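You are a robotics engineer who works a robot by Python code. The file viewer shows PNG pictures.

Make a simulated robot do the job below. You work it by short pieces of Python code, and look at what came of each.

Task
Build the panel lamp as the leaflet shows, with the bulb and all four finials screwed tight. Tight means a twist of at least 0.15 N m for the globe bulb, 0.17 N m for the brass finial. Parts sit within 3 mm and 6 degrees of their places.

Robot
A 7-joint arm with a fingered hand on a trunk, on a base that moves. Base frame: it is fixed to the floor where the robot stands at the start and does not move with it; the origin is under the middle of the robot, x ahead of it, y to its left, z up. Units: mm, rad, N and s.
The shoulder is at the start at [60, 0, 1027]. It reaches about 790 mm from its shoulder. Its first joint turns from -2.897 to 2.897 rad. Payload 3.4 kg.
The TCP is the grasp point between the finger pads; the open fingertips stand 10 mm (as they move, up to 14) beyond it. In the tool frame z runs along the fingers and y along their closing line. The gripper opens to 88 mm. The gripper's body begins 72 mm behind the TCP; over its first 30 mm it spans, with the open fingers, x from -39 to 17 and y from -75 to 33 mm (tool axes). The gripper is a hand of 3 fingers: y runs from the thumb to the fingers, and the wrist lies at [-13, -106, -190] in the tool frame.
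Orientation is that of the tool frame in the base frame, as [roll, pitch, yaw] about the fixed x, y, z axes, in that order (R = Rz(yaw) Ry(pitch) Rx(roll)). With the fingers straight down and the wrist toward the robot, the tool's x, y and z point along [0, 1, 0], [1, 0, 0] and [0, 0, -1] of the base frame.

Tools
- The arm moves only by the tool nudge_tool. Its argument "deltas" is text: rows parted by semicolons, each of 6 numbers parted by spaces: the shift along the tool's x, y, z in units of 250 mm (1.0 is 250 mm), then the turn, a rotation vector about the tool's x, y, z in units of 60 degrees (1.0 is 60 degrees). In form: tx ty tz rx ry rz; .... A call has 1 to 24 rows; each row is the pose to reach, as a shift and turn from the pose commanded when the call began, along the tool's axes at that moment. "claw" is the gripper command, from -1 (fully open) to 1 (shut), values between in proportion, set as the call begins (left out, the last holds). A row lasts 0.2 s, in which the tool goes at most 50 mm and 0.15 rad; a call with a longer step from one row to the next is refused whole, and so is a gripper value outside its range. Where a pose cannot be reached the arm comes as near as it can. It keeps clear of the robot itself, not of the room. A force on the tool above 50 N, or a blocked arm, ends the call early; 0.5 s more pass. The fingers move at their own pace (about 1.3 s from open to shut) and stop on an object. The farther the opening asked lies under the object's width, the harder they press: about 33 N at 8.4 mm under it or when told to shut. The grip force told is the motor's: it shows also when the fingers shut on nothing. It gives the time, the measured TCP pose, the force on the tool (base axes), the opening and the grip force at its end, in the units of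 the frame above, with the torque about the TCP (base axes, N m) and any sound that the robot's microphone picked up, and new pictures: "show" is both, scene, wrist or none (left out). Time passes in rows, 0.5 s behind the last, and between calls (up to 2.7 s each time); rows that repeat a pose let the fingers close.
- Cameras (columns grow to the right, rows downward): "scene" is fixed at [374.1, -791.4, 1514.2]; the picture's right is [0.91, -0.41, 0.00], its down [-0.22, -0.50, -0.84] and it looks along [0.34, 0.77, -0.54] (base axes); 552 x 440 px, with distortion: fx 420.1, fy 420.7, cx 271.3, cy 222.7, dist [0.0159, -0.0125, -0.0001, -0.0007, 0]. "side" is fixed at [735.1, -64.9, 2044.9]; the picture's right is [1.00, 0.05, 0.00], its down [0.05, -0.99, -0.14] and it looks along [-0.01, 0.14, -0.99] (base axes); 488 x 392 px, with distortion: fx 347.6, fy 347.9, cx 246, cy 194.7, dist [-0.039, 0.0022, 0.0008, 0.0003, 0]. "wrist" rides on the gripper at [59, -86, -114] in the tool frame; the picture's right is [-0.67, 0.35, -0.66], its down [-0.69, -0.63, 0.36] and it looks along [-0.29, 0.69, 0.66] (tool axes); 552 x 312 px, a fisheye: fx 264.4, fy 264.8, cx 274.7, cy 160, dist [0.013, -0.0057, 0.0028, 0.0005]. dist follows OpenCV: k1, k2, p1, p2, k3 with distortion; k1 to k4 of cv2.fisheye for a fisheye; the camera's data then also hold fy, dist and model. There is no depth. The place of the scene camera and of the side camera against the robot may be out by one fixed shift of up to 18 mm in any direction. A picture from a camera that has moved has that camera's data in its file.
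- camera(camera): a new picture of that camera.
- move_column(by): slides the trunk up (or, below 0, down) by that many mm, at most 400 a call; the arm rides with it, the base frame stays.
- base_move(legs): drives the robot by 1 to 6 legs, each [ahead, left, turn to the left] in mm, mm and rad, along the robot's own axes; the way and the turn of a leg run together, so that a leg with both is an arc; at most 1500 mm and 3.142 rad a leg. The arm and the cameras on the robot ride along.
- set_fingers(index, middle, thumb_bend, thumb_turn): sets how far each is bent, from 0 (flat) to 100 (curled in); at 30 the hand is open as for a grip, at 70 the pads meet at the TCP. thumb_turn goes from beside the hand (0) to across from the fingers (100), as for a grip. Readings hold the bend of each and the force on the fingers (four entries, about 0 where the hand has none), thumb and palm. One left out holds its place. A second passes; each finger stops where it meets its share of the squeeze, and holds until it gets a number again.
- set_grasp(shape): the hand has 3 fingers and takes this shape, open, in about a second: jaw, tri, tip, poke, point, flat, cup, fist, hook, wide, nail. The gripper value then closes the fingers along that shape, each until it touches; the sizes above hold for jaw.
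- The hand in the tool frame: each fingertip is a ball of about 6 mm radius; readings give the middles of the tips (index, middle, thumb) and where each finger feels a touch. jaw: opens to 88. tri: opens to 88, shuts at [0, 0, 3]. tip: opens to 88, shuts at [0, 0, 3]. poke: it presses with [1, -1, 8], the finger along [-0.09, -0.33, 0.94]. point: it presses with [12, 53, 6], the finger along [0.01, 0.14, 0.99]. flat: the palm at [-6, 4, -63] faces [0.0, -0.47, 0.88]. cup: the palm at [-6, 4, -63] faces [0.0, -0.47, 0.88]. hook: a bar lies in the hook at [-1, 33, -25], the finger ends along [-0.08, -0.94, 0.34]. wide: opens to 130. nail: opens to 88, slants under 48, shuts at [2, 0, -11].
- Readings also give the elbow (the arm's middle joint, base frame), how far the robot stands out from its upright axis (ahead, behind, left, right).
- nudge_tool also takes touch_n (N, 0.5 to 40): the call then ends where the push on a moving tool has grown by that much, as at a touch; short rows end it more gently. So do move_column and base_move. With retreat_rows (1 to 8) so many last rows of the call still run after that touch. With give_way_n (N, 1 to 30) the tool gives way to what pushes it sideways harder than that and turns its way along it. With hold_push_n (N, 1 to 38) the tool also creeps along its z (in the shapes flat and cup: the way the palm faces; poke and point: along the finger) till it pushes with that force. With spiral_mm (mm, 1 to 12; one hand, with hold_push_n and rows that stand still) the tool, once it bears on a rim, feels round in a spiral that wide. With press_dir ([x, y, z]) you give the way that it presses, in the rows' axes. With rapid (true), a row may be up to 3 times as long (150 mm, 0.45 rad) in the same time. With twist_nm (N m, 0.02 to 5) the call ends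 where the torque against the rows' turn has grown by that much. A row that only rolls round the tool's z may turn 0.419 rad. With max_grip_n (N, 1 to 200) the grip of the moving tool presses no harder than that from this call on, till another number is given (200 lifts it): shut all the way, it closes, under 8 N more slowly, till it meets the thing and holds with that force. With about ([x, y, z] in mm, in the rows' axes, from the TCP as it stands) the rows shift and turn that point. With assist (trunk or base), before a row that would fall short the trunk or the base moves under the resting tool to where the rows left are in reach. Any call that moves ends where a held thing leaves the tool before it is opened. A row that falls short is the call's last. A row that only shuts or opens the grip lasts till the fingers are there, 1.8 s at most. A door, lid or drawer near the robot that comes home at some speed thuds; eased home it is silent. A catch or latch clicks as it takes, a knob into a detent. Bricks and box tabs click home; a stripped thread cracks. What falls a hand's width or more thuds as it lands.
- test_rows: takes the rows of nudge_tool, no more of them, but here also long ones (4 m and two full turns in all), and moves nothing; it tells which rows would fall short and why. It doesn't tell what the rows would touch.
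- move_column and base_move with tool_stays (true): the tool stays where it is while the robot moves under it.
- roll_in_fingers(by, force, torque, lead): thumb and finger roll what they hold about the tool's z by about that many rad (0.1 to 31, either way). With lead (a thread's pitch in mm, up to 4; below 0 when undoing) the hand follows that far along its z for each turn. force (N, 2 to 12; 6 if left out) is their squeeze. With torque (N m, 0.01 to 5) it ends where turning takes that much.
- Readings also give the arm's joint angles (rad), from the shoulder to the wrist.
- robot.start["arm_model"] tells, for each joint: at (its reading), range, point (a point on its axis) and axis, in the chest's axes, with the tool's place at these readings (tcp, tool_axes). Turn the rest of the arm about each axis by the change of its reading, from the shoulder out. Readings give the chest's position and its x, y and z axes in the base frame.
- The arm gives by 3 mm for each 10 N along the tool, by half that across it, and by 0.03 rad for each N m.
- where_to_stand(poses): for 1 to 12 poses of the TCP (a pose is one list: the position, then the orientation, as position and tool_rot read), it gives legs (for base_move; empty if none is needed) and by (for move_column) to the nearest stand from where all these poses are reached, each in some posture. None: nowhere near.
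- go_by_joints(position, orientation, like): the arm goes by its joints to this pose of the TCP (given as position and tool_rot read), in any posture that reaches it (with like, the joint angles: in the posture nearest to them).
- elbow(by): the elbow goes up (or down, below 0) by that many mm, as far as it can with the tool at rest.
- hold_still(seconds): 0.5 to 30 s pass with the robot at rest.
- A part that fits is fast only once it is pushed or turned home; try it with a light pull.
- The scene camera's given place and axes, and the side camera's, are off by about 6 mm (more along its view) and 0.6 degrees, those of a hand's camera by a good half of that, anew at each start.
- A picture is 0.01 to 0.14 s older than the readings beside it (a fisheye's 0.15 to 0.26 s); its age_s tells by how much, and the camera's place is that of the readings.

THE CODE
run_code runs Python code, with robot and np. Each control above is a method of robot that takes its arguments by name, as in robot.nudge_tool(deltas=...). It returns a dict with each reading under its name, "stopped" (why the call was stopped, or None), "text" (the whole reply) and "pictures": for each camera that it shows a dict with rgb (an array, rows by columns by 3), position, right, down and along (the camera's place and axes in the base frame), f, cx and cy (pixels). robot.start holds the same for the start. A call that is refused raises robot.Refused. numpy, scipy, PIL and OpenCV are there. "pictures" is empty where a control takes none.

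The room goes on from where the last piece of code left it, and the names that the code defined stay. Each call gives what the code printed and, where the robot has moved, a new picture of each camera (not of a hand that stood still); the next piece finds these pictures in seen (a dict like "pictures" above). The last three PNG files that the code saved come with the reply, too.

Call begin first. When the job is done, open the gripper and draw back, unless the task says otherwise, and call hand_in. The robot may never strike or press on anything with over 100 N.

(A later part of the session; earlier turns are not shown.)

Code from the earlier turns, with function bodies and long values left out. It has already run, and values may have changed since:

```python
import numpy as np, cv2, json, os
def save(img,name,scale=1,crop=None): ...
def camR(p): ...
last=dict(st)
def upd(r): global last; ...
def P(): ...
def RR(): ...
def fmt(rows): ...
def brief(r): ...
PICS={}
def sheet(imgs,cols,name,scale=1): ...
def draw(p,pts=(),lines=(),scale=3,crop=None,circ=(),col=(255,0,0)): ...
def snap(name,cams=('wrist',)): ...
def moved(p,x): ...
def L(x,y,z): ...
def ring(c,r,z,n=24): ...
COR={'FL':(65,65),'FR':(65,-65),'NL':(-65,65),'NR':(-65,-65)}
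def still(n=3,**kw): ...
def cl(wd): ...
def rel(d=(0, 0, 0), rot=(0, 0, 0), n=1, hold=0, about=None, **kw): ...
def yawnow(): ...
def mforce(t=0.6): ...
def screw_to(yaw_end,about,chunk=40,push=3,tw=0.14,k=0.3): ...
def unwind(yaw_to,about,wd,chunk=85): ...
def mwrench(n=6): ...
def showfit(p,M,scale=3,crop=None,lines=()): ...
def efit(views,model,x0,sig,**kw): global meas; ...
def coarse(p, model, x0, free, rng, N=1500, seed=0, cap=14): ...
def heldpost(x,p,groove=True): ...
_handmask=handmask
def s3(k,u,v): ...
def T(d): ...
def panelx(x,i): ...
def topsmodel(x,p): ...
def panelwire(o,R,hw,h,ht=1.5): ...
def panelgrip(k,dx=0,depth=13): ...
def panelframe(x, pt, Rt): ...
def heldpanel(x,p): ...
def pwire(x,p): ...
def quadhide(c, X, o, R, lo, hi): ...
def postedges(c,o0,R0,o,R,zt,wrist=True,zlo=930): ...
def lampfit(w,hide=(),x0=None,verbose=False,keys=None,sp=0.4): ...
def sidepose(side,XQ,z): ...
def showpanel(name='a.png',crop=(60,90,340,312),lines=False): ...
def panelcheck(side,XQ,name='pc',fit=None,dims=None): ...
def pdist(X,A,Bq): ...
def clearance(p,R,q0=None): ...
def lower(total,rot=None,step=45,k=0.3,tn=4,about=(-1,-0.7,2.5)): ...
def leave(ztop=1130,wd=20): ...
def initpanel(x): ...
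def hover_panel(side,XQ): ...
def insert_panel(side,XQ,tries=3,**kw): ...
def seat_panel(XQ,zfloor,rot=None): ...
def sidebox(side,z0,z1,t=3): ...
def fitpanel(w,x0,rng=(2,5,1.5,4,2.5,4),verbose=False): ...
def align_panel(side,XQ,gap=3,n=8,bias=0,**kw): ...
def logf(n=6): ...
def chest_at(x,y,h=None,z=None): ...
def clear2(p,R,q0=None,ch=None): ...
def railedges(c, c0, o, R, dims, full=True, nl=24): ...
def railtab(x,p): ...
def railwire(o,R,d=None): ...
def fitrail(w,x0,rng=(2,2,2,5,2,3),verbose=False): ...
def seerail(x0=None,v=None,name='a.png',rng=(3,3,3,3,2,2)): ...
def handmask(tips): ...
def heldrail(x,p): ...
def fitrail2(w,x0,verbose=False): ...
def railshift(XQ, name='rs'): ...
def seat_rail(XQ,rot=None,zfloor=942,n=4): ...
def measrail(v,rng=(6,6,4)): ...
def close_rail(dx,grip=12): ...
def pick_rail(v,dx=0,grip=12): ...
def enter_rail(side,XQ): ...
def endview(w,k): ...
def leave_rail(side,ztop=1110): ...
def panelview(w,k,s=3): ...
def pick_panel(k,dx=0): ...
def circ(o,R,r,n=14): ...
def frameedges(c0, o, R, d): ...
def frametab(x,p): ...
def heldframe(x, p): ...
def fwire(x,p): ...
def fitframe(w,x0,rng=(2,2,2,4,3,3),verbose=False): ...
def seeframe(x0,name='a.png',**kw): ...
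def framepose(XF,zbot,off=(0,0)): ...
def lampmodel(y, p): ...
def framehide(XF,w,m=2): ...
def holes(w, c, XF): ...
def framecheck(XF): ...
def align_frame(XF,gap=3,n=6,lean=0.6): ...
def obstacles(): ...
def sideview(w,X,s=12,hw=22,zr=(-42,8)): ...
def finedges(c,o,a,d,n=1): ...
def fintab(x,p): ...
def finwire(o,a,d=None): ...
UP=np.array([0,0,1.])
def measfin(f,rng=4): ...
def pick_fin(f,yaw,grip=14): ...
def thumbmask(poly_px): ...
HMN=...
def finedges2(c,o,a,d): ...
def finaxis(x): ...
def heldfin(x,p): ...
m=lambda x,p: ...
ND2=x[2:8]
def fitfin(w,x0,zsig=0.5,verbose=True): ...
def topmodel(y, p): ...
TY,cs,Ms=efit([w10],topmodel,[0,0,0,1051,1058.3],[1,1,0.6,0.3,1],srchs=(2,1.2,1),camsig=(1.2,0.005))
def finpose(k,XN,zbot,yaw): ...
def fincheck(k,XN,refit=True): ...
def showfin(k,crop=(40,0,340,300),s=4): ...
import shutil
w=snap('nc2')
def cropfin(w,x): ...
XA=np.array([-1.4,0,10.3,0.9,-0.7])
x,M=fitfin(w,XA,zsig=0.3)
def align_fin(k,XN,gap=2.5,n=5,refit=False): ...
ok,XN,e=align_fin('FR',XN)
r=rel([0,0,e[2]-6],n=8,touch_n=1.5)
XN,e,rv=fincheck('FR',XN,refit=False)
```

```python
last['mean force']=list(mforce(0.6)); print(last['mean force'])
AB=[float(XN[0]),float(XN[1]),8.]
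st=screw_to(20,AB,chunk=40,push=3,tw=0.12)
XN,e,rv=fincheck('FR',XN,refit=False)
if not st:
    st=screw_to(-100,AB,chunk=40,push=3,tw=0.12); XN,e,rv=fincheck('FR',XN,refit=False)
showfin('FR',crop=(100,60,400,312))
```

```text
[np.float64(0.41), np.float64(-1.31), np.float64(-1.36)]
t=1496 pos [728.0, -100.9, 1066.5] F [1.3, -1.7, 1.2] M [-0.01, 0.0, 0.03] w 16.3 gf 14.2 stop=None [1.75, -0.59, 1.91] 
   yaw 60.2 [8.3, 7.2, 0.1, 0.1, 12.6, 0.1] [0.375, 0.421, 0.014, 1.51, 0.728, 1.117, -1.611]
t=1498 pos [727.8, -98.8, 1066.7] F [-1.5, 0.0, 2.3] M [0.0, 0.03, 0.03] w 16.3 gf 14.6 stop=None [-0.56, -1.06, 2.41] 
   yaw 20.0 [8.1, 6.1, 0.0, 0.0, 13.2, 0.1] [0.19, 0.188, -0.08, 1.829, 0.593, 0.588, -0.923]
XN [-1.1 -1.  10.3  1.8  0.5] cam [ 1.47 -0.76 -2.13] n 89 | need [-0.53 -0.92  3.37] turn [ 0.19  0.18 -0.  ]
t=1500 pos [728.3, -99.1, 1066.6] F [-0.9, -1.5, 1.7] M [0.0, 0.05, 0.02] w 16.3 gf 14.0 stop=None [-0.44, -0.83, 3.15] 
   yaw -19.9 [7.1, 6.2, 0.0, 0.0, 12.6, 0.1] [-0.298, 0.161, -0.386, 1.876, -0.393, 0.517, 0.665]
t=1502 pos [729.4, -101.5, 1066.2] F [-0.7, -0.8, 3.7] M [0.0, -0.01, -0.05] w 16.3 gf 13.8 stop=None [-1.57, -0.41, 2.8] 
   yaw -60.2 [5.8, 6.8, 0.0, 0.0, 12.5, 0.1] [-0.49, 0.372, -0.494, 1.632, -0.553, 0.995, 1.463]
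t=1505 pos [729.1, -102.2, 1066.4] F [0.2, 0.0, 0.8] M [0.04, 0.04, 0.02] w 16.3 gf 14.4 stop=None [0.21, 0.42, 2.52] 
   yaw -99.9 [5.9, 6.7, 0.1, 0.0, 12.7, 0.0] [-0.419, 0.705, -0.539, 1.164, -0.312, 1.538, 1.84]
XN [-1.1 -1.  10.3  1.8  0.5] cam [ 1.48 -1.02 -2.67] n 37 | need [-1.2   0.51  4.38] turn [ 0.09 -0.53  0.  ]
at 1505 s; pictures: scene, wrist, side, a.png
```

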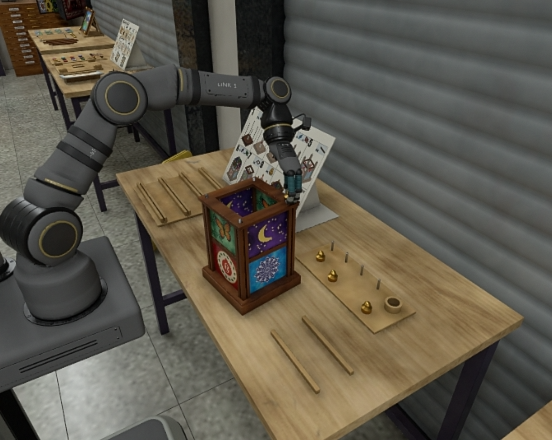

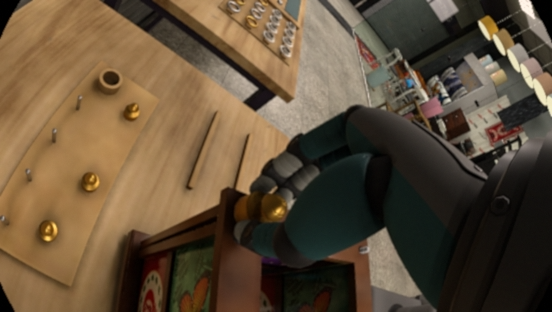

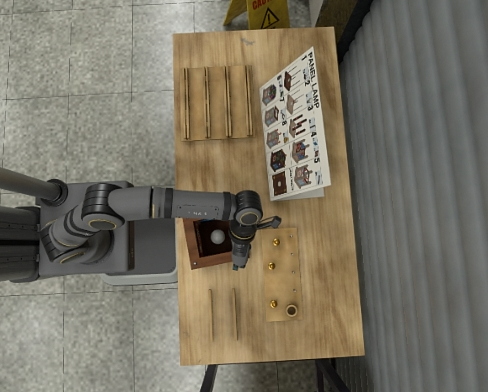

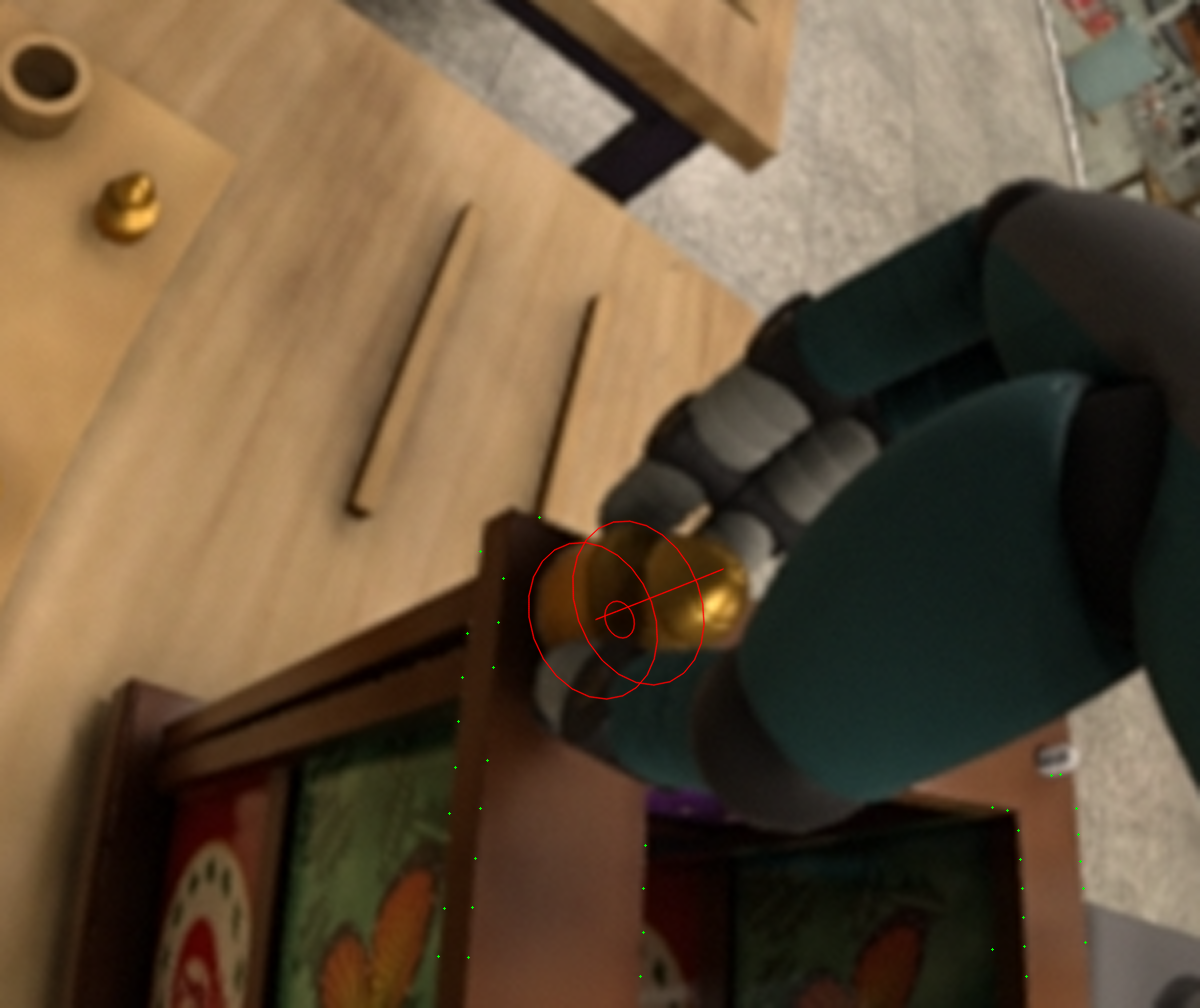

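```python
x,M=fitfin(snap('nc3'),np.array([-2.5,-1.5,9.5,0,0.]),zsig=1); print(last['fingertips'])
z0=P()[2]; r=rel([0,0,3.5],n=7,hold=2,touch_n=5); print('rose',P()[2]-z0, mforce(0.8))
XN_,e,rv=fincheck('FR',XN,refit=False)
x,M=fitfin(snap('nc3'),x,zsig=1); print(last['fingertips'])
```

```text
fit [-1.98 -1.26  9.69  3.77  2.44] +- [0.23 0.47 0.6  1.38 0.78] n 47 med 0.10 px
[[4.9, 11.7, 2.4], [-8.9, 13.2, 2.7], [0.4, -15.9, 1.7]]
t=1507 pos [728.8, -102.7, 1066.3] F [0.3, 0.1, -3.8] M [-0.06, 0.0, 0.06] w 15.2 gf 14.3 stop=None [0.13, 0.84, -3.94] 
rose -0.10000000000013642 [ 0.12  1.06 -3.62]
XN [-1.1 -1.  10.3  1.8  0.5] cam [ 1.58 -0.8  -1.77] n 39 | need [-1.27  0.58  3.38] turn [ 0.05 -0.65  0.  ]
fit [-2.03 -1.55 10.26  3.79  1.69] +- [0.25 0.5  0.66 1.51 0.87] n 46 med 0.10 px
[[4.9, 13.6, 3.2], [-8.9, 13.2, 2.7], [0.7, -16.3, 1.7]]
at 1508 s; pictures: scene, wrist, side
```

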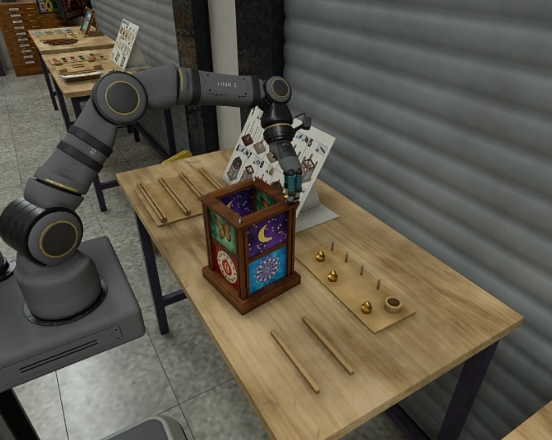

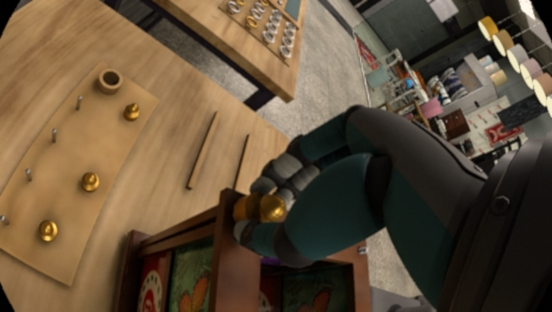

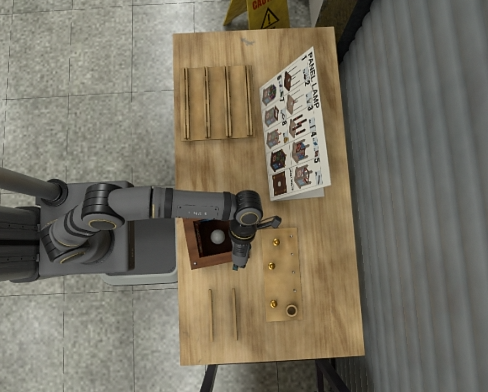

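```python
rel([0,0,-1.2],n=2,hold=3)
print(unwind(100,AB,36))
print(P(),yawnow(),last['joint angles'])
w=snap('f2a'); save(w['rgb'],'a.png') if False else None
from PIL import Image
Image.fromarray(w['rgb']).resize((1104,624),Image.LANCZOS).save('a.png')
```

```text
t=1509 pos [728.7, -102.7, 1066.2] F [-0.6, 1.9, -2.4] M [-0.06, -0.02, 0.04] w 15.2 gf 14.1 stop=None [0.35, 0.52, -3.2] 
t=1514 pos [727.9, -101.6, 1067.2] F [0.6, 0.0, 0.2] M [-0.01, 0.0, 0.0] w 34.8 gf 0.0 stop=None  
t=1517 pos [727.0, -101.3, 1067.5] F [0.4, 0.2, 0.4] M [-0.02, -0.01, 0.02] w 34.8 gf 0.1 stop=None  
t=1518 pos [726.8, -101.5, 1067.4] F [-0.1, -0.6, 0.5] M [0.03, 0.0, 0.01] w 34.8 gf 0.1 stop=None  
False
[ 726.8 -101.5 1067.4] 100.06071796419783 [0.401, 0.745, 0.11, 1.005, 0.555, 1.642, -1.991]
at 1519 s; pictures: scene, wrist, side, a.png
```

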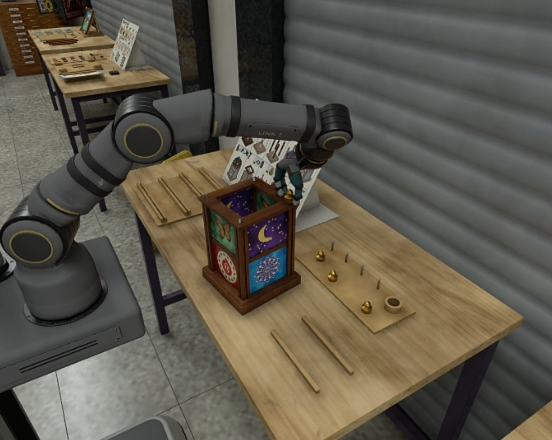

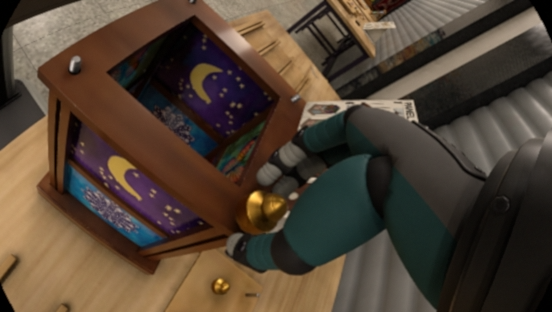

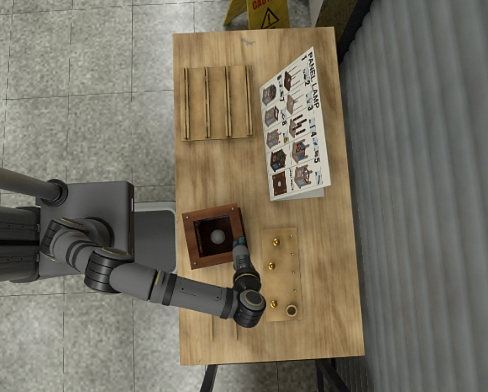

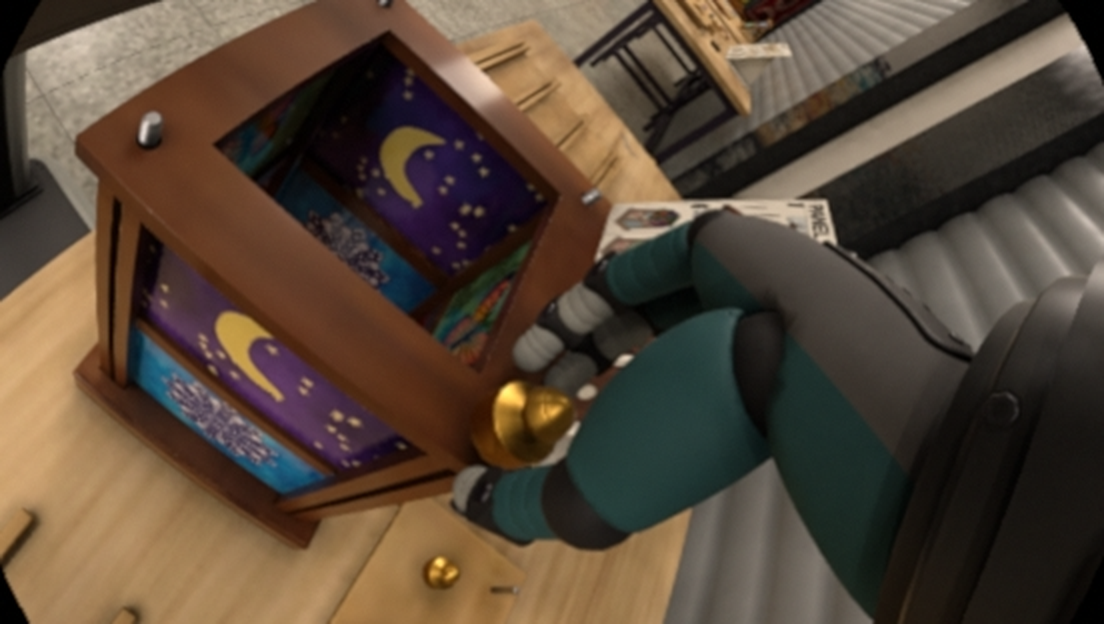

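```python
w=snap('nc')
x,M1=fitfin(w,XN,zsig=2,verbose=True); print(x)
X2,e,rv=fincheck('FR',x,refit=False); showfin('FR',crop=(170,140,350,290),s=6)
print(RR().T@(L(*COR['FR'],1055)-P()), last['fingertips'])
```

```text
fit [-1.94 -1.81  7.47  1.21  0.99] +- [0.59 1.06 1.37 1.28 1.86] n 34 med 0.10 px
[-1.94 -1.81  7.47  1.21  0.99]
XN [-1.94 -1.81  7.47  1.21  0.99] cam [-3.78 -0.21 -1.29] n 194 | need [ 0.24  2.38 -0.48] turn [-0.36  0.47  0.  ]
[-1.19 -1.15 12.41] [[5.4, 23.7, 2.8], [-8.7, 24.5, 4.0], [-0.1, -25.3, 2.1]]
at 1519 s; pictures: a.png
```

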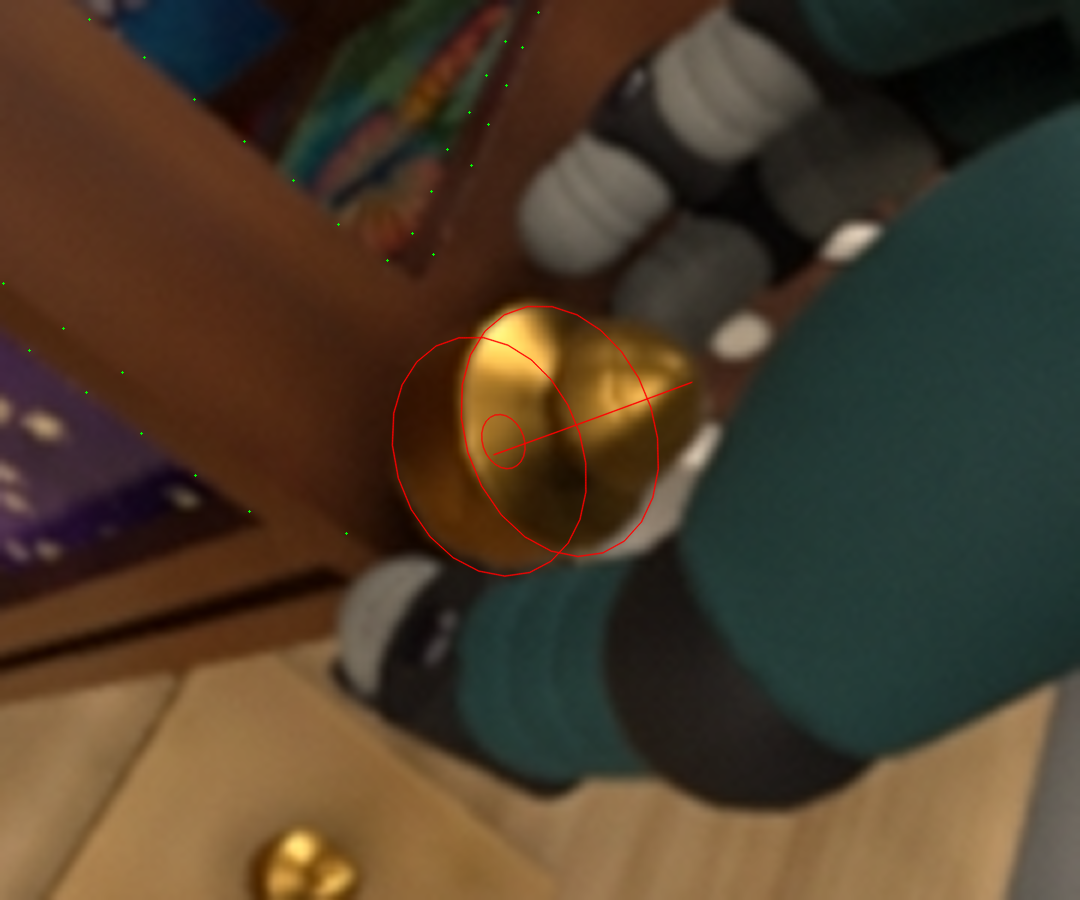

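```python
rel(RR()@np.array([-1.0,0.5,0.7]),n=1,hold=2)
r=still(8,claw=1,max_grip_n=14); print(brief(r),r['finger forces'],r['fingertips'],r.get('touch'),r['mean force'])
```

```text
t=1519 pos [728.0, -100.6, 1065.2] F [-0.6, 0.0, -0.1] M [0.0, 0.01, 0.06] w 34.8 gf 0.0 stop=None [0.15, 0.0, -0.22] 
t=1522 pos [728.0, -100.7, 1064.9] F [-0.5, -0.6, 0.7] M [-0.01, 0.0, 0.04] w 15.7 gf 13.8 stop=None [8.2, 4.3, 0.0, 0.0, 12.8, 0.1] [[4.4, 13.0, 3.9], [-9.3, 11.6, 3.8], [0.0, -14.3, 1.9]] [[3.8, 9.6, 2.4], [-6.9, 9.2, 3.3], [-0.4, -12.0, 1.8]] [-0.08, 0.07, -0.05]
at 1522 s; pictures: scene, wrist, side
```

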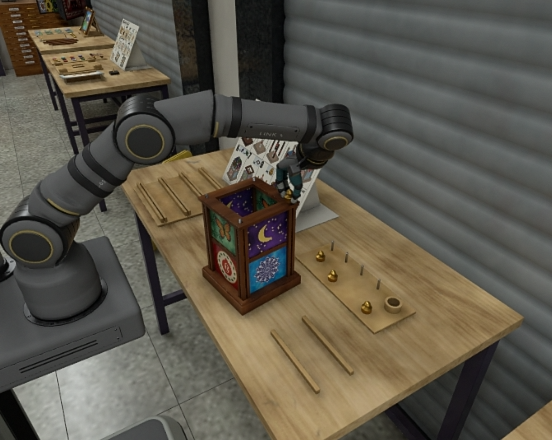

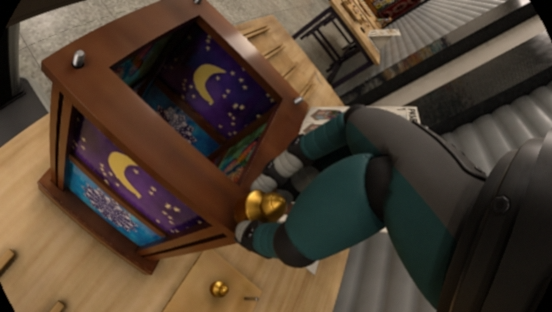

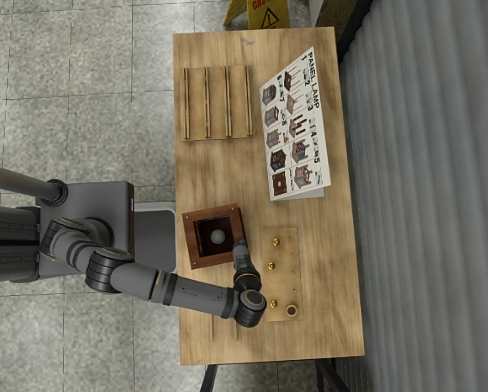

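```python
AB=[-1.3,-0.8,8]
print(screw_to(-100,AB,chunk=40,push=2,tw=0.12))
print(last['fingertips'],last['touch'])
```

```text
t=1524 pos [727.0, -99.8, 1066.0] F [1.3, -0.2, 1.9] M [0.04, 0.02, 0.03] w 15.7 gf 14.0 stop=None [0.99, -0.63, 1.17] 
   yaw 60.0 [8.4, 5.2, 0.0, 0.1, 13.0, 0.0] [0.394, 0.414, 0.04, 1.522, 0.717, 1.098, -1.614]
t=1526 pos [728.5, -99.3, 1065.8] F [-1.1, -1.3, 1.9] M [0.0, 0.02, 0.02] w 15.6 gf 13.9 stop=None [-1.54, -2.06, 1.4] 
   yaw 20.0 [8.1, 4.5, 0.0, 0.0, 13.5, 0.1] [0.208, 0.187, -0.056, 1.836, 0.579, 0.574, -0.915]
t=1529 pos [728.7, -100.1, 1065.8] F [-1.0, -0.9, 2.4] M [0.04, 0.01, 0.05] w 15.7 gf 14.1 stop=None [-0.59, -1.24, 2.09] 
   yaw -20.3 [9.0, 4.3, 0.0, 0.1, 13.7, 0.1] [-0.291, 0.164, -0.374, 1.878, -0.424, 0.52, 0.698]
t=1531 pos [730.8, -100.8, 1065.3] F [-1.1, 0.0, 2.1] M [0.04, 0.01, -0.02] w 14.9 gf 14.1 stop=None [-2.41, -0.17, 2.6] 
   yaw -60.2 [8.5, 4.7, 0.0, 0.0, 13.5, 0.0] [-0.475, 0.379, -0.475, 1.625, -0.564, 1.005, 1.463]
t=1533 pos [728.4, -102.0, 1065.9] F [-0.3, 1.2, 2.1] M [0.04, 0.0, 0.0] w 14.8 gf 13.9 stop=None [-1.64, 1.55, 2.0] 
   yaw -99.9 [8.8, 4.0, 0.0, 0.0, 13.6, 0.0] [-0.405, 0.71, -0.522, 1.154, -0.321, 1.55, 1.834]
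False
[[4.9, 13.2, 3.7], [-10.5, 10.5, 2.5], [-1.0, -15.5, 2.0]] [[4.1, 9.3, 3.3], [-7.6, 8.6, 3.3], [0.8, -11.2, 1.8]]
at 1533 s; pictures: scene, wrist, side
```

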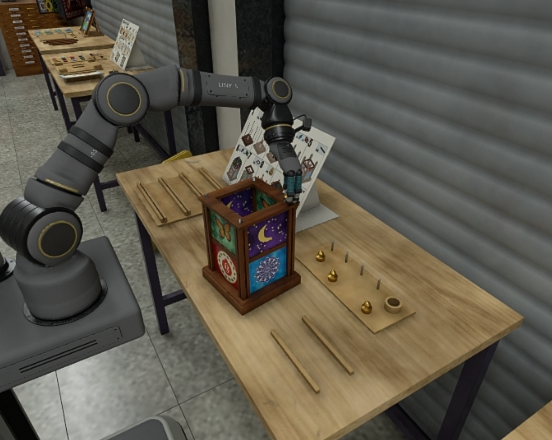

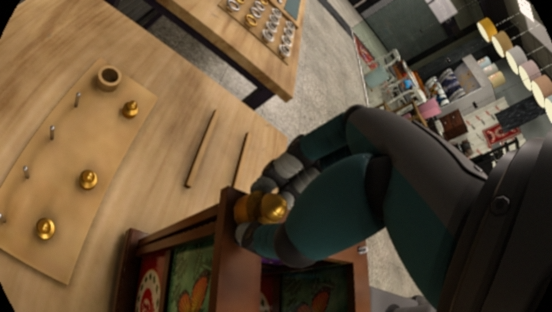

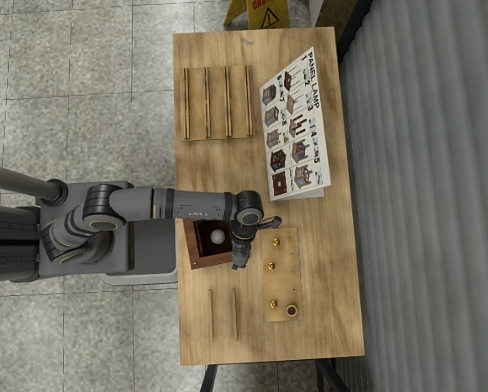

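```python
def regrip(grip=14,dz=0):
    if dz: rel([0,0,dz],hold=1,touch_n=2)
    for i in range(2):
        r=still(8,claw=1,max_grip_n=grip); print(brief(r),r['finger forces'],r['fingertips'],r.get('touch'),r['mean force'])
        if not r['stopped']: break
    return r
def stroke(dz=0,push=2,tw=0.12,grip=14):
    if unwind(100,AB,36): print('unwind touched'); return 'touch'
    r=regrip(grip,dz)
    if r['finger forces'][4]<5 or r['grip_width']<12 or np.linalg.norm(r['mean force'][:2])>4: print('bad grip'); return 'grip'
    return screw_to(-100,AB,chunk=50,push=push,tw=tw)
print(stroke())
```

```text
t=1539 pos [729.1, -99.9, 1063.2] F [-0.1, -0.8, 0.2] M [-0.02, -0.02, 0.03] w 36.8 gf 0.1 stop=None  
t=1542 pos [727.7, -103.2, 1063.2] F [0.2, -0.3, -0.1] M [0.01, 0.01, 0.0] w 36.4 gf 0.0 stop=None  
t=1544 pos [727.4, -102.4, 1063.1] F [0.6, -0.7, 0.6] M [-0.01, 0.02, 0.03] w 36.4 gf 0.1 stop=None  
t=1546 pos [726.9, -102.1, 1063.0] F [-0.6, -0.3, -0.7] M [0.02, 0.01, -0.02] w 18.1 gf 10.9 stop=None [6.1, 3.4, 0.0, 0.0, 8.5, 0.0] [[6.2, 13.2, 3.4], [-10.0, 14.0, 3.4], [-0.3, -15.5, 1.8]] [[3.5, 10.3, 3.7], [-8.1, 11.1, 3.1], [-0.4, -11.0, 1.8]] [-0.73, 0.66, -0.12]
t=1548 pos [725.7, -99.8, 1062.4] F [0.0, 3.8, 0.5] M [-0.04, -0.02, 0.12] w 15.8 gf 13.7 stop=stopped in row 7: the torque grew by the amount asked; the commanded pose is now the measured one  ['stopped in row 7: the torque grew by the amount asked; the commanded pose is now the measured one']
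   yaw 70.6 [12.7, 5.4, 0.0, 0.1, 14.7, 0.1] [0.443, 0.485, 0.094, 1.429, 0.686, 1.22, -1.744]
True
at 1548 s; pictures: scene, wrist, side
```

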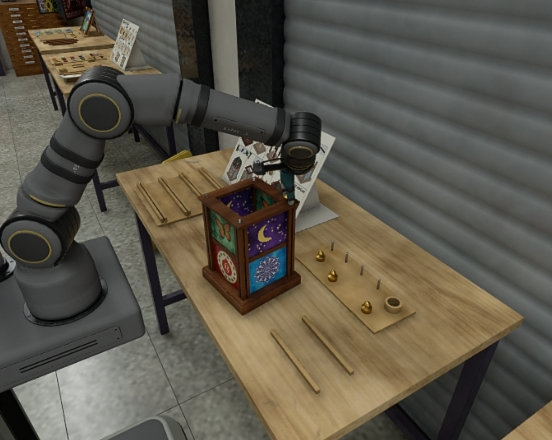

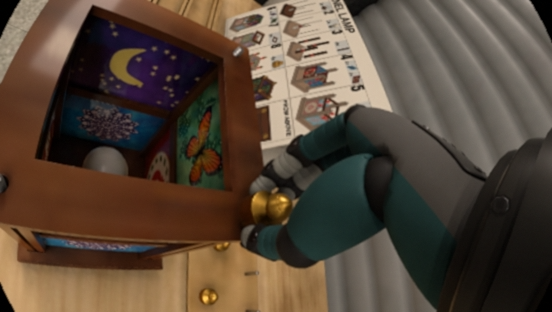

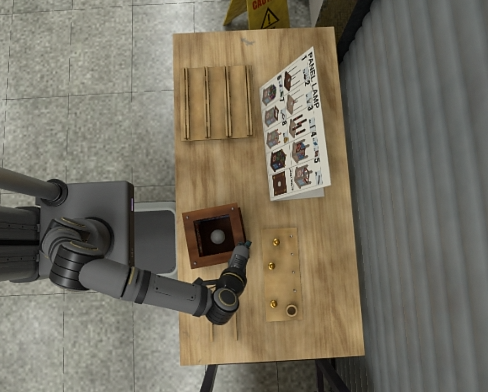

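```python
F,M=mwrench(6); print(F,M,last['fingertips'],last['touch'],last['finger forces'],P())
w=snap('nc')
x,M1=fitfin(w,np.array([-1.3,-0.8,10.3,1.5,0.5]),zsig=0.5,verbose=True); print(x)
X2,e,rv=fincheck('FR',x,refit=False); showfin('FR',crop=(170,140,350,290),s=6)
```

```text
[0.94 1.66 1.09] [-0.05 -0.05  0.18] [[4.4, 13.1, 3.0], [-10.0, 14.0, 3.4], [-2.6, -14.8, 1.5]] [[3.1, 10.9, 3.9], [-6.7, 11.3, 3.3], [-0.7, -15.4, 7.0]] [14.6, 4.9, 0.0, 0.1, 16.9, 0.1] [ 726.  -100.1 1062.4]
fit [-2.07  0.28 10.3   5.94 10.18] +- [0.51 0.81 0.48 2.14 1.43] n 23 med 0.11 px
[-2.07  0.28 10.3   5.94 10.18]
XN [-2.07  0.28 10.3   5.94 10.18] cam [ 0.6  -1.81 -1.73] n 144 | need [-0.38 -0.37  6.49] turn [ 0.95 -8.78  0.  ]
at 1551 s; pictures: scene, wrist, side, a.png
```

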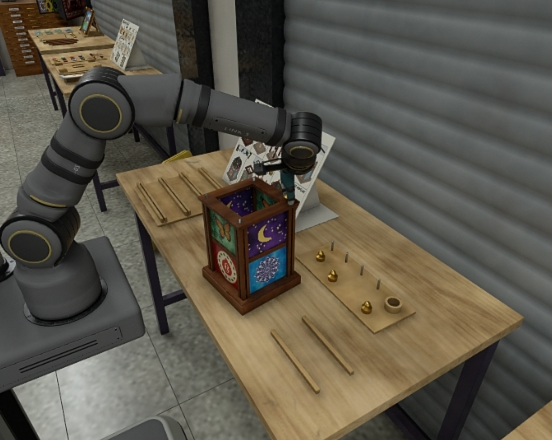

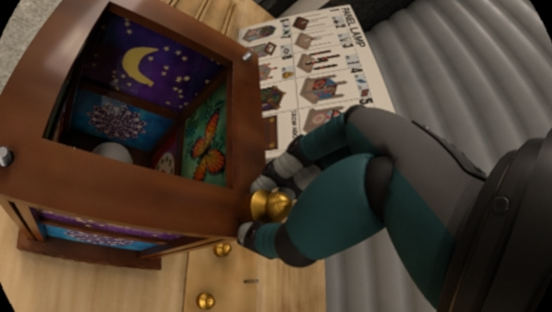

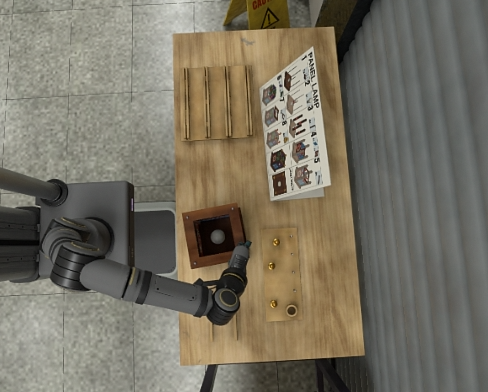

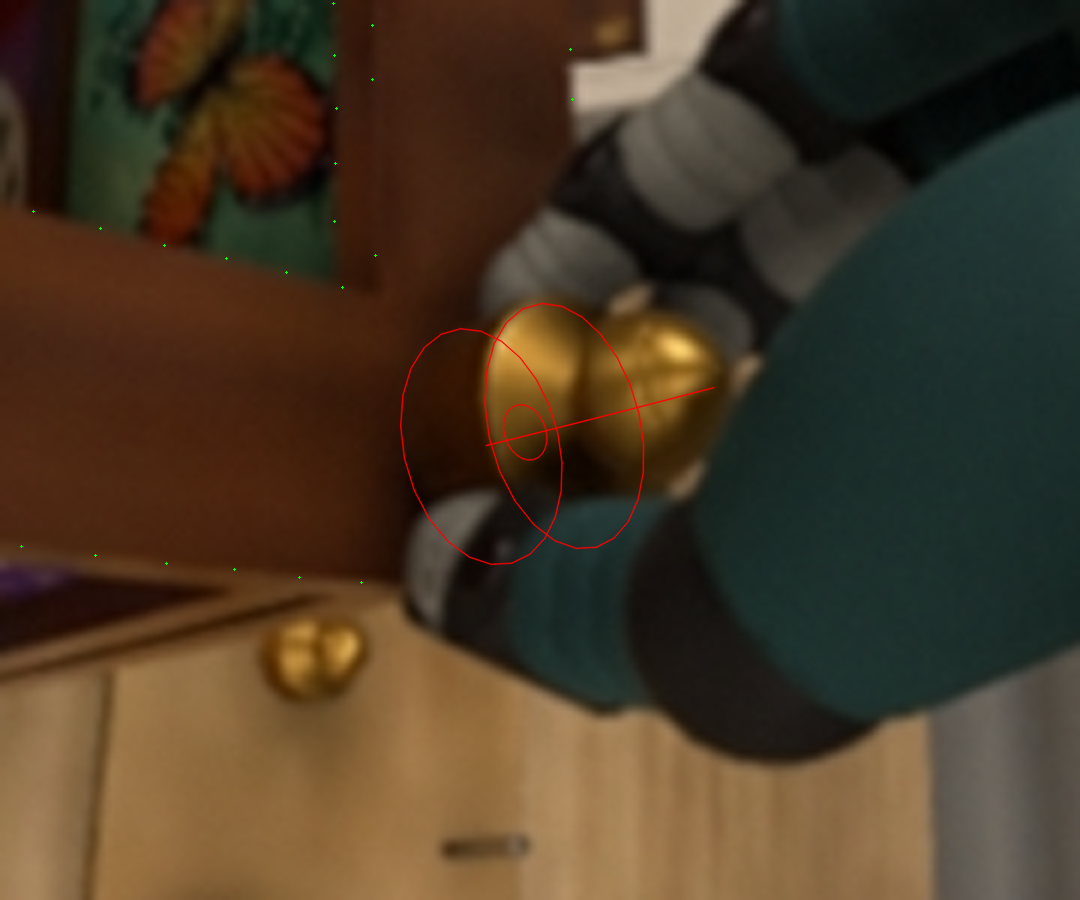

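```python
still(4,claw=cl(36)); print(P(),last['fingertips'])
rel([0,0,1.2],hold=2)
unwind(100,AB,36)
r=regrip(22)
r=still(6); print(brief(r),r['finger forces'],r['fingertips'],r.get('touch'))
F,M=mwrench(6); print(F,M)
```

```text
[ 725.6 -101.7 1062.7] [[4.2, 24.0, 2.9], [-9.2, 24.3, 2.6], [-0.2, -25.1, 2.1]]
t=1554 pos [727.2, -100.7, 1064.0] F [-0.4, -0.1, -0.3] M [-0.02, -0.01, 0.0] w 37.0 gf 0.2 stop=None [-0.08, -0.36, -0.01] 
t=1556 pos [726.1, -101.3, 1064.6] F [-0.2, 0.6, -0.6] M [0.0, -0.03, -0.01] w 37.0 gf 0.0 stop=None  
t=1559 pos [727.0, -101.9, 1063.0] F [0.3, 0.4, -0.6] M [-0.01, 0.01, 0.02] w 17.1 gf 15.9 stop=None [9.5, 4.6, 0.1, 0.0, 14.1, 0.1] [[4.3, 13.8, 2.9], [-10.6, 13.1, 3.4], [0.5, -14.6, 2.3]] [[4.0, 9.7, 3.2], [-7.0, 9.5, 2.7], [-0.4, -10.9, 2.4]] [0.16, 0.24, -0.01]
t=1560 pos [727.1, -101.9, 1063.0] F [0.4, -0.3, -0.7] M [0.03, 0.0, 0.0] w 16.6 gf 15.5 stop=None [8.8, 4.6, 0.0, 0.0, 13.7, 0.1] [[5.4, 13.6, 3.0], [-10.6, 13.1, 3.4], [-1.2, -15.1, 1.9]] [[3.9, 10.2, 2.6], [-6.9, 10.7, 2.9], [-0.5, -10.9, 2.1]]
[ 0.06 -0.13  0.  ] [ 0.    0.03 -0.01]
at 1564 s; pictures: scene, wrist, side
```

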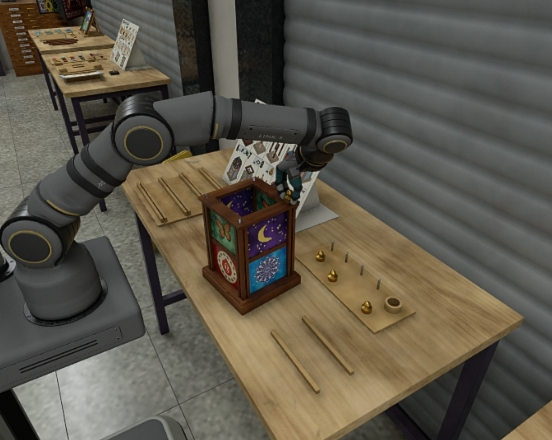

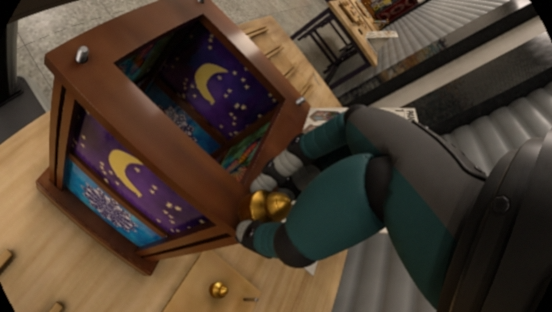

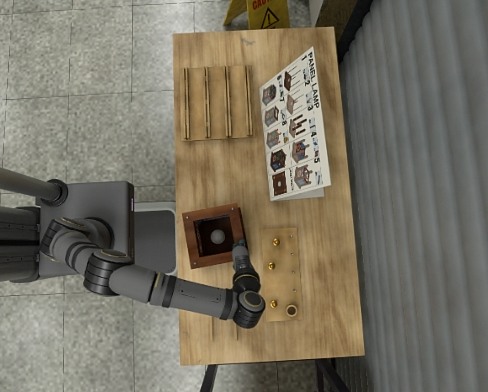

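```python
def axis_torque(F,M,ax=(-1.3,-0.8,0)):
    r=RR()@np.array(ax)/1000
    return M[2]-np.cross(r,F)[2]
def tighten(target=0.25,step=3,nmax=10):
    out=[]
    for i in range(nmax):
        R0=RR(); rows=[[0,0,0]+list(R0.T@np.array([0,0,-step])/60*j/2) for j in (1,2,2,2)]
        r=upd(robot.nudge_tool(deltas=fmt(rows),about=AB))
        F,M=mwrench(5); t=axis_torque(F,M); out.append(t)
        print('yaw %.1f tq %.3f'%(yawnow(),t),F.round(1),M.round(2),last['gripper_force'],last['finger forces'],last['touch'],last['fingertips'],[l for l in r['text'].split('\n') if 'sound' in l or 'crack' in l],r['stopped'])
        if t>=target or r['stopped'] or np.linalg.norm(F)>8: break
    return out
tighten(0.24,3,6)
```

```text
yaw 97.0 tq 0.016 [-0.2  0.  -0. ] [0.01 0.   0.02] 15.1 [9.8, 5.0, 0.0, 0.1, 13.9, 0.0] [[2.8, 10.1, 3.2], [-6.6, 10.6, 2.4], [1.2, -12.3, 2.2]] [[5.5, 13.1, 3.2], [-8.9, 13.3, 4.6], [-0.5, -16.0, 2.0]] [] None
yaw 93.9 tq -0.011 [ 1.1  1.5 -0. ] [ 0.01 -0.02 -0.01] 22.4 [14.2, 8.9, 0.0, 0.1, 19.1, 0.1] [[2.8, 10.3, 2.9], [-7.2, 10.9, 3.4], [1.1, -10.6, 1.9]] [[4.5, 14.0, 3.1], [-8.9, 13.7, 3.9], [-0.5, -16.0, 2.0]] [] None
yaw 90.8 tq 0.017 [-1.4 -0.2 -0. ] [-0.01 -0.01  0.02] 22.2 [13.2, 7.7, 0.1, 0.1, 19.4, 0.0] [[3.1, 10.8, 4.0], [-8.2, 10.0, 2.4], [-1.3, -12.1, 2.9]] [[3.5, 12.9, 3.2], [-9.8, 13.0, 3.4], [-1.5, -15.3, 2.2]] [] None
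yaw 88.0 tq 0.012 [0.4 0.  0. ] [ 0.01 -0.01  0.01] 21.6 [13.4, 7.4, 0.1, 0.0, 19.5, 0.0] [[2.6, 9.6, 3.2], [-7.9, 10.8, 3.3], [0.7, -11.8, 2.0]] [[3.5, 12.9, 3.2], [-9.8, 12.1, 3.2], [-0.7, -14.9, 1.3]] [] None
yaw 85.0 tq 0.019 [ 1.   2.  -0.1] [0.01 0.01 0.02] 21.7 [14.5, 8.2, 0.1, 0.0, 19.2, 0.0] [[2.7, 9.7, 3.4], [-8.2, 10.7, 2.6], [0.0, -12.1, 2.3]] [[3.5, 12.9, 3.2], [-10.2, 13.2, 2.3], [-0.7, -14.9, 1.3]] [] None
yaw 82.2 tq 0.018 [0.  0.1 0. ] [ 0.02 -0.    0.02] 21.6 [13.4, 7.5, 0.1, 0.1, 19.1, 0.0] [[3.2, 9.9, 3.3], [-7.0, 9.9, 4.2], [-0.4, -11.4, 2.5]] [[3.5, 12.9, 3.2], [-9.4, 13.2, 4.8], [-0.7, -14.9, 1.3]] [] None
at 1584 s; pictures: scene, wrist, side
```

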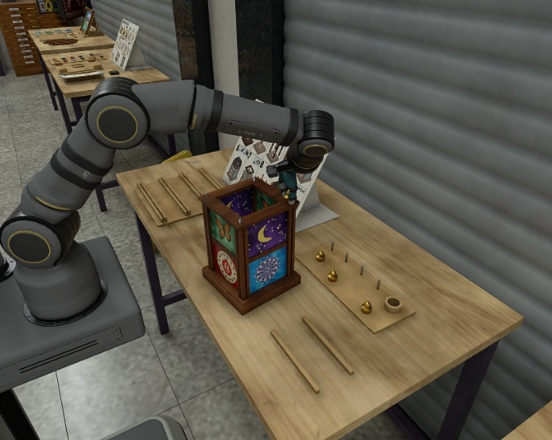

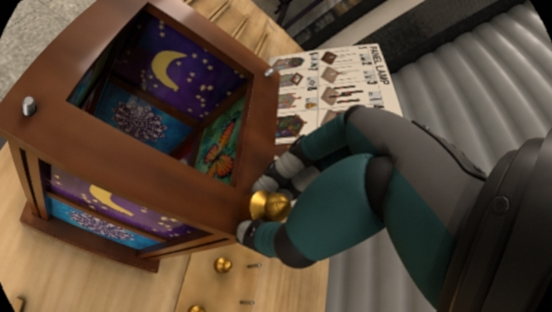

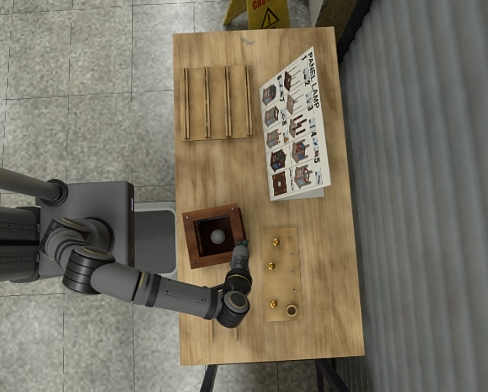

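```python
def turn_to(yaw_end,chunk=30,tw=0.1,k=0.3):
    while yawnow()>yaw_end+3:
        F=np.array(last.get('mean force',[0,0,0])); d=np.clip(k*F,-1,1); d[2]=0
        a=min(chunk,yawnow()-yaw_end)
        r=rel(d,rot=[0,0,-a],n=int(np.ceil(a/4)),hold=3,about=AB,twist_nm=tw)
        print('   yaw %.1f'%yawnow(),r['finger forces'],r['touch'])
        if r['stopped']: return True
        if np.linalg.norm(r['mean force'])>7: print('force'); return True
    return False
print(turn_to(-100))
F,M=mwrench(5); print(F,M,last['touch'],last['fingertips'])
```

```text
t=1587 pos [726.4, -100.5, 1063.5] F [0.6, 4.3, 0.4] M [0.02, -0.01, 0.01] w 14.3 gf 22.0 stop=None [-0.39, 3.18, 0.02] 
   yaw 52.0 [14.9, 7.2, 0.0, 0.1, 19.4, 0.0] [[3.1, 10.6, 3.7], [-8.0, 10.1, 3.6], [-0.9, -11.5, 2.6]]
t=1589 pos [726.1, -98.6, 1062.5] F [1.2, -0.7, -0.2] M [-0.02, -0.01, 0.02] w 14.6 gf 22.1 stop=None [1.64, -1.2, -0.12] 
   yaw 22.1 [13.8, 7.9, 0.0, 0.0, 20.8, 0.0] [[2.6, 9.4, 2.7], [-8.2, 9.0, 3.1], [-0.5, -11.8, 3.6]]
t=1591 pos [727.6, -100.1, 1063.1] F [0.7, -0.5, -0.1] M [0.01, 0.03, 0.04] w 14.6 gf 21.9 stop=None [1.0, -0.93, 0.05] 
   yaw -8.1 [14.4, 7.8, 0.0, 0.1, 20.6, 0.0] [[2.7, 9.8, 2.7], [-8.1, 9.1, 3.8], [-0.8, -12.2, 1.7]]
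t=1594 pos [729.7, -99.7, 1062.8] F [-1.5, 1.6, -0.1] M [0.01, 0.02, 0.03] w 14.6 gf 22.2 stop=None [-0.92, 1.17, 0.28] 
   yaw -38.0 [12.7, 7.0, 0.0, 0.1, 21.2, 0.1] [[2.9, 9.3, 3.3], [-8.4, 9.2, 3.4], [-0.4, -11.2, 3.1]]
t=1596 pos [731.1, -100.0, 1063.7] F [2.2, 0.3, 0.6] M [0.03, 0.01, 0.02] w 14.5 gf 22.0 stop=None [1.53, 0.17, -0.23] 
   yaw -68.0 [14.0, 6.9, 0.1, 0.1, 20.7, 0.0] [[3.3, 9.4, 2.9], [-8.4, 9.1, 3.8], [-0.9, -12.4, 3.3]]
t=1598 pos [728.7, -101.1, 1063.8] F [1.2, 0.7, 1.0] M [0.08, -0.02, 0.06] w 14.7 gf 21.6 stop=None [1.14, 0.26, 0.55] 
   yaw -97.8 [13.9, 7.0, 0.1, 0.0, 22.6, 0.1] [[2.6, 10.1, 3.0], [-8.6, 8.9, 3.2], [-0.8, -11.9, 3.6]]
False
[0.96 0.58 0.4 ] [ 0.05 -0.02  0.04] [[3.1, 9.4, 3.7], [-6.8, 8.8, 2.8], [0.2, -12.5, 3.2]] [[3.5, 12.9, 3.2], [-9.2, 11.9, 2.6], [-0.6, -15.3, 2.0]]
at 1601 s; pictures: scene, wrist, side
```

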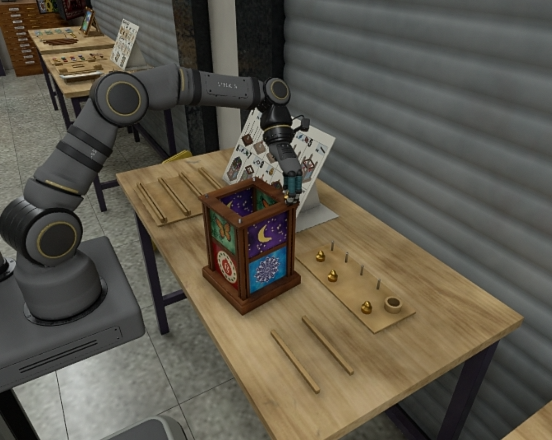

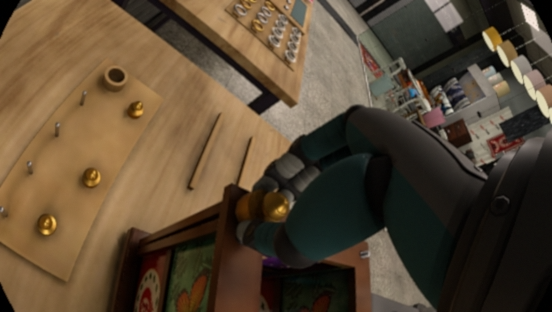

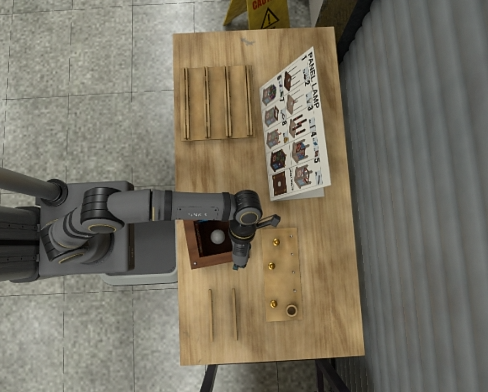

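```python
still(4,claw=cl(36)); print(P(),last['fingertips'])
rel([0,0,0.7],hold=2)
unwind(100,AB,36)
w=snap('nc')
x,M1=fitfin(w,np.array([-1.3,-0.8,11,1.5,0.5]),zsig=0.3,verbose=True); print(x)
X2,e,rv=fincheck('FR',x,refit=False); showfin('FR',crop=(170,140,350,290),s=6)
print(RR().T@e)
```

```text
[ 728.2 -100.6 1063.4] [[5.4, 22.4, 3.1], [-10.0, 23.1, 3.0], [-0.1, -25.9, 3.4]]
t=1604 pos [729.8, -101.8, 1063.5] F [0.0, 0.3, 0.2] M [-0.03, 0.0, -0.01] w 35.3 gf 0.0 stop=None [-0.02, 0.19, 1.37] 
t=1608 pos [728.3, -98.5, 1065.2] F [0.3, -0.7, 0.7] M [0.0, -0.01, 0.02] w 36.1 gf 0.1 stop=None  
t=1612 pos [726.0, -100.5, 1065.0] F [0.1, -0.9, 0.1] M [-0.02, -0.01, 0.02] w 36.1 gf 0.1 stop=None  
t=1613 pos [726.5, -100.5, 1064.4] F [-0.3, 0.4, -0.1] M [0.02, 0.03, 0.0] w 36.1 gf 0.0 stop=None  
fit [-3.8   1.   11.01 -0.89  0.37] +- [0.52 0.53 0.3  1.5  1.8 ] n 34 med 0.15 px
[-3.8   1.   11.01 -0.89  0.37]
XN [-3.8   1.   11.01 -0.89  0.37] cam [-0.83 -1.09 -0.6 ] n 195 | need [-1.6  -2.19  5.18] turn [-2.97  0.96  0.  ]
[ 1.79 -1.71 -5.29]
at 1613 s; pictures: scene, wrist, side, a.png
```

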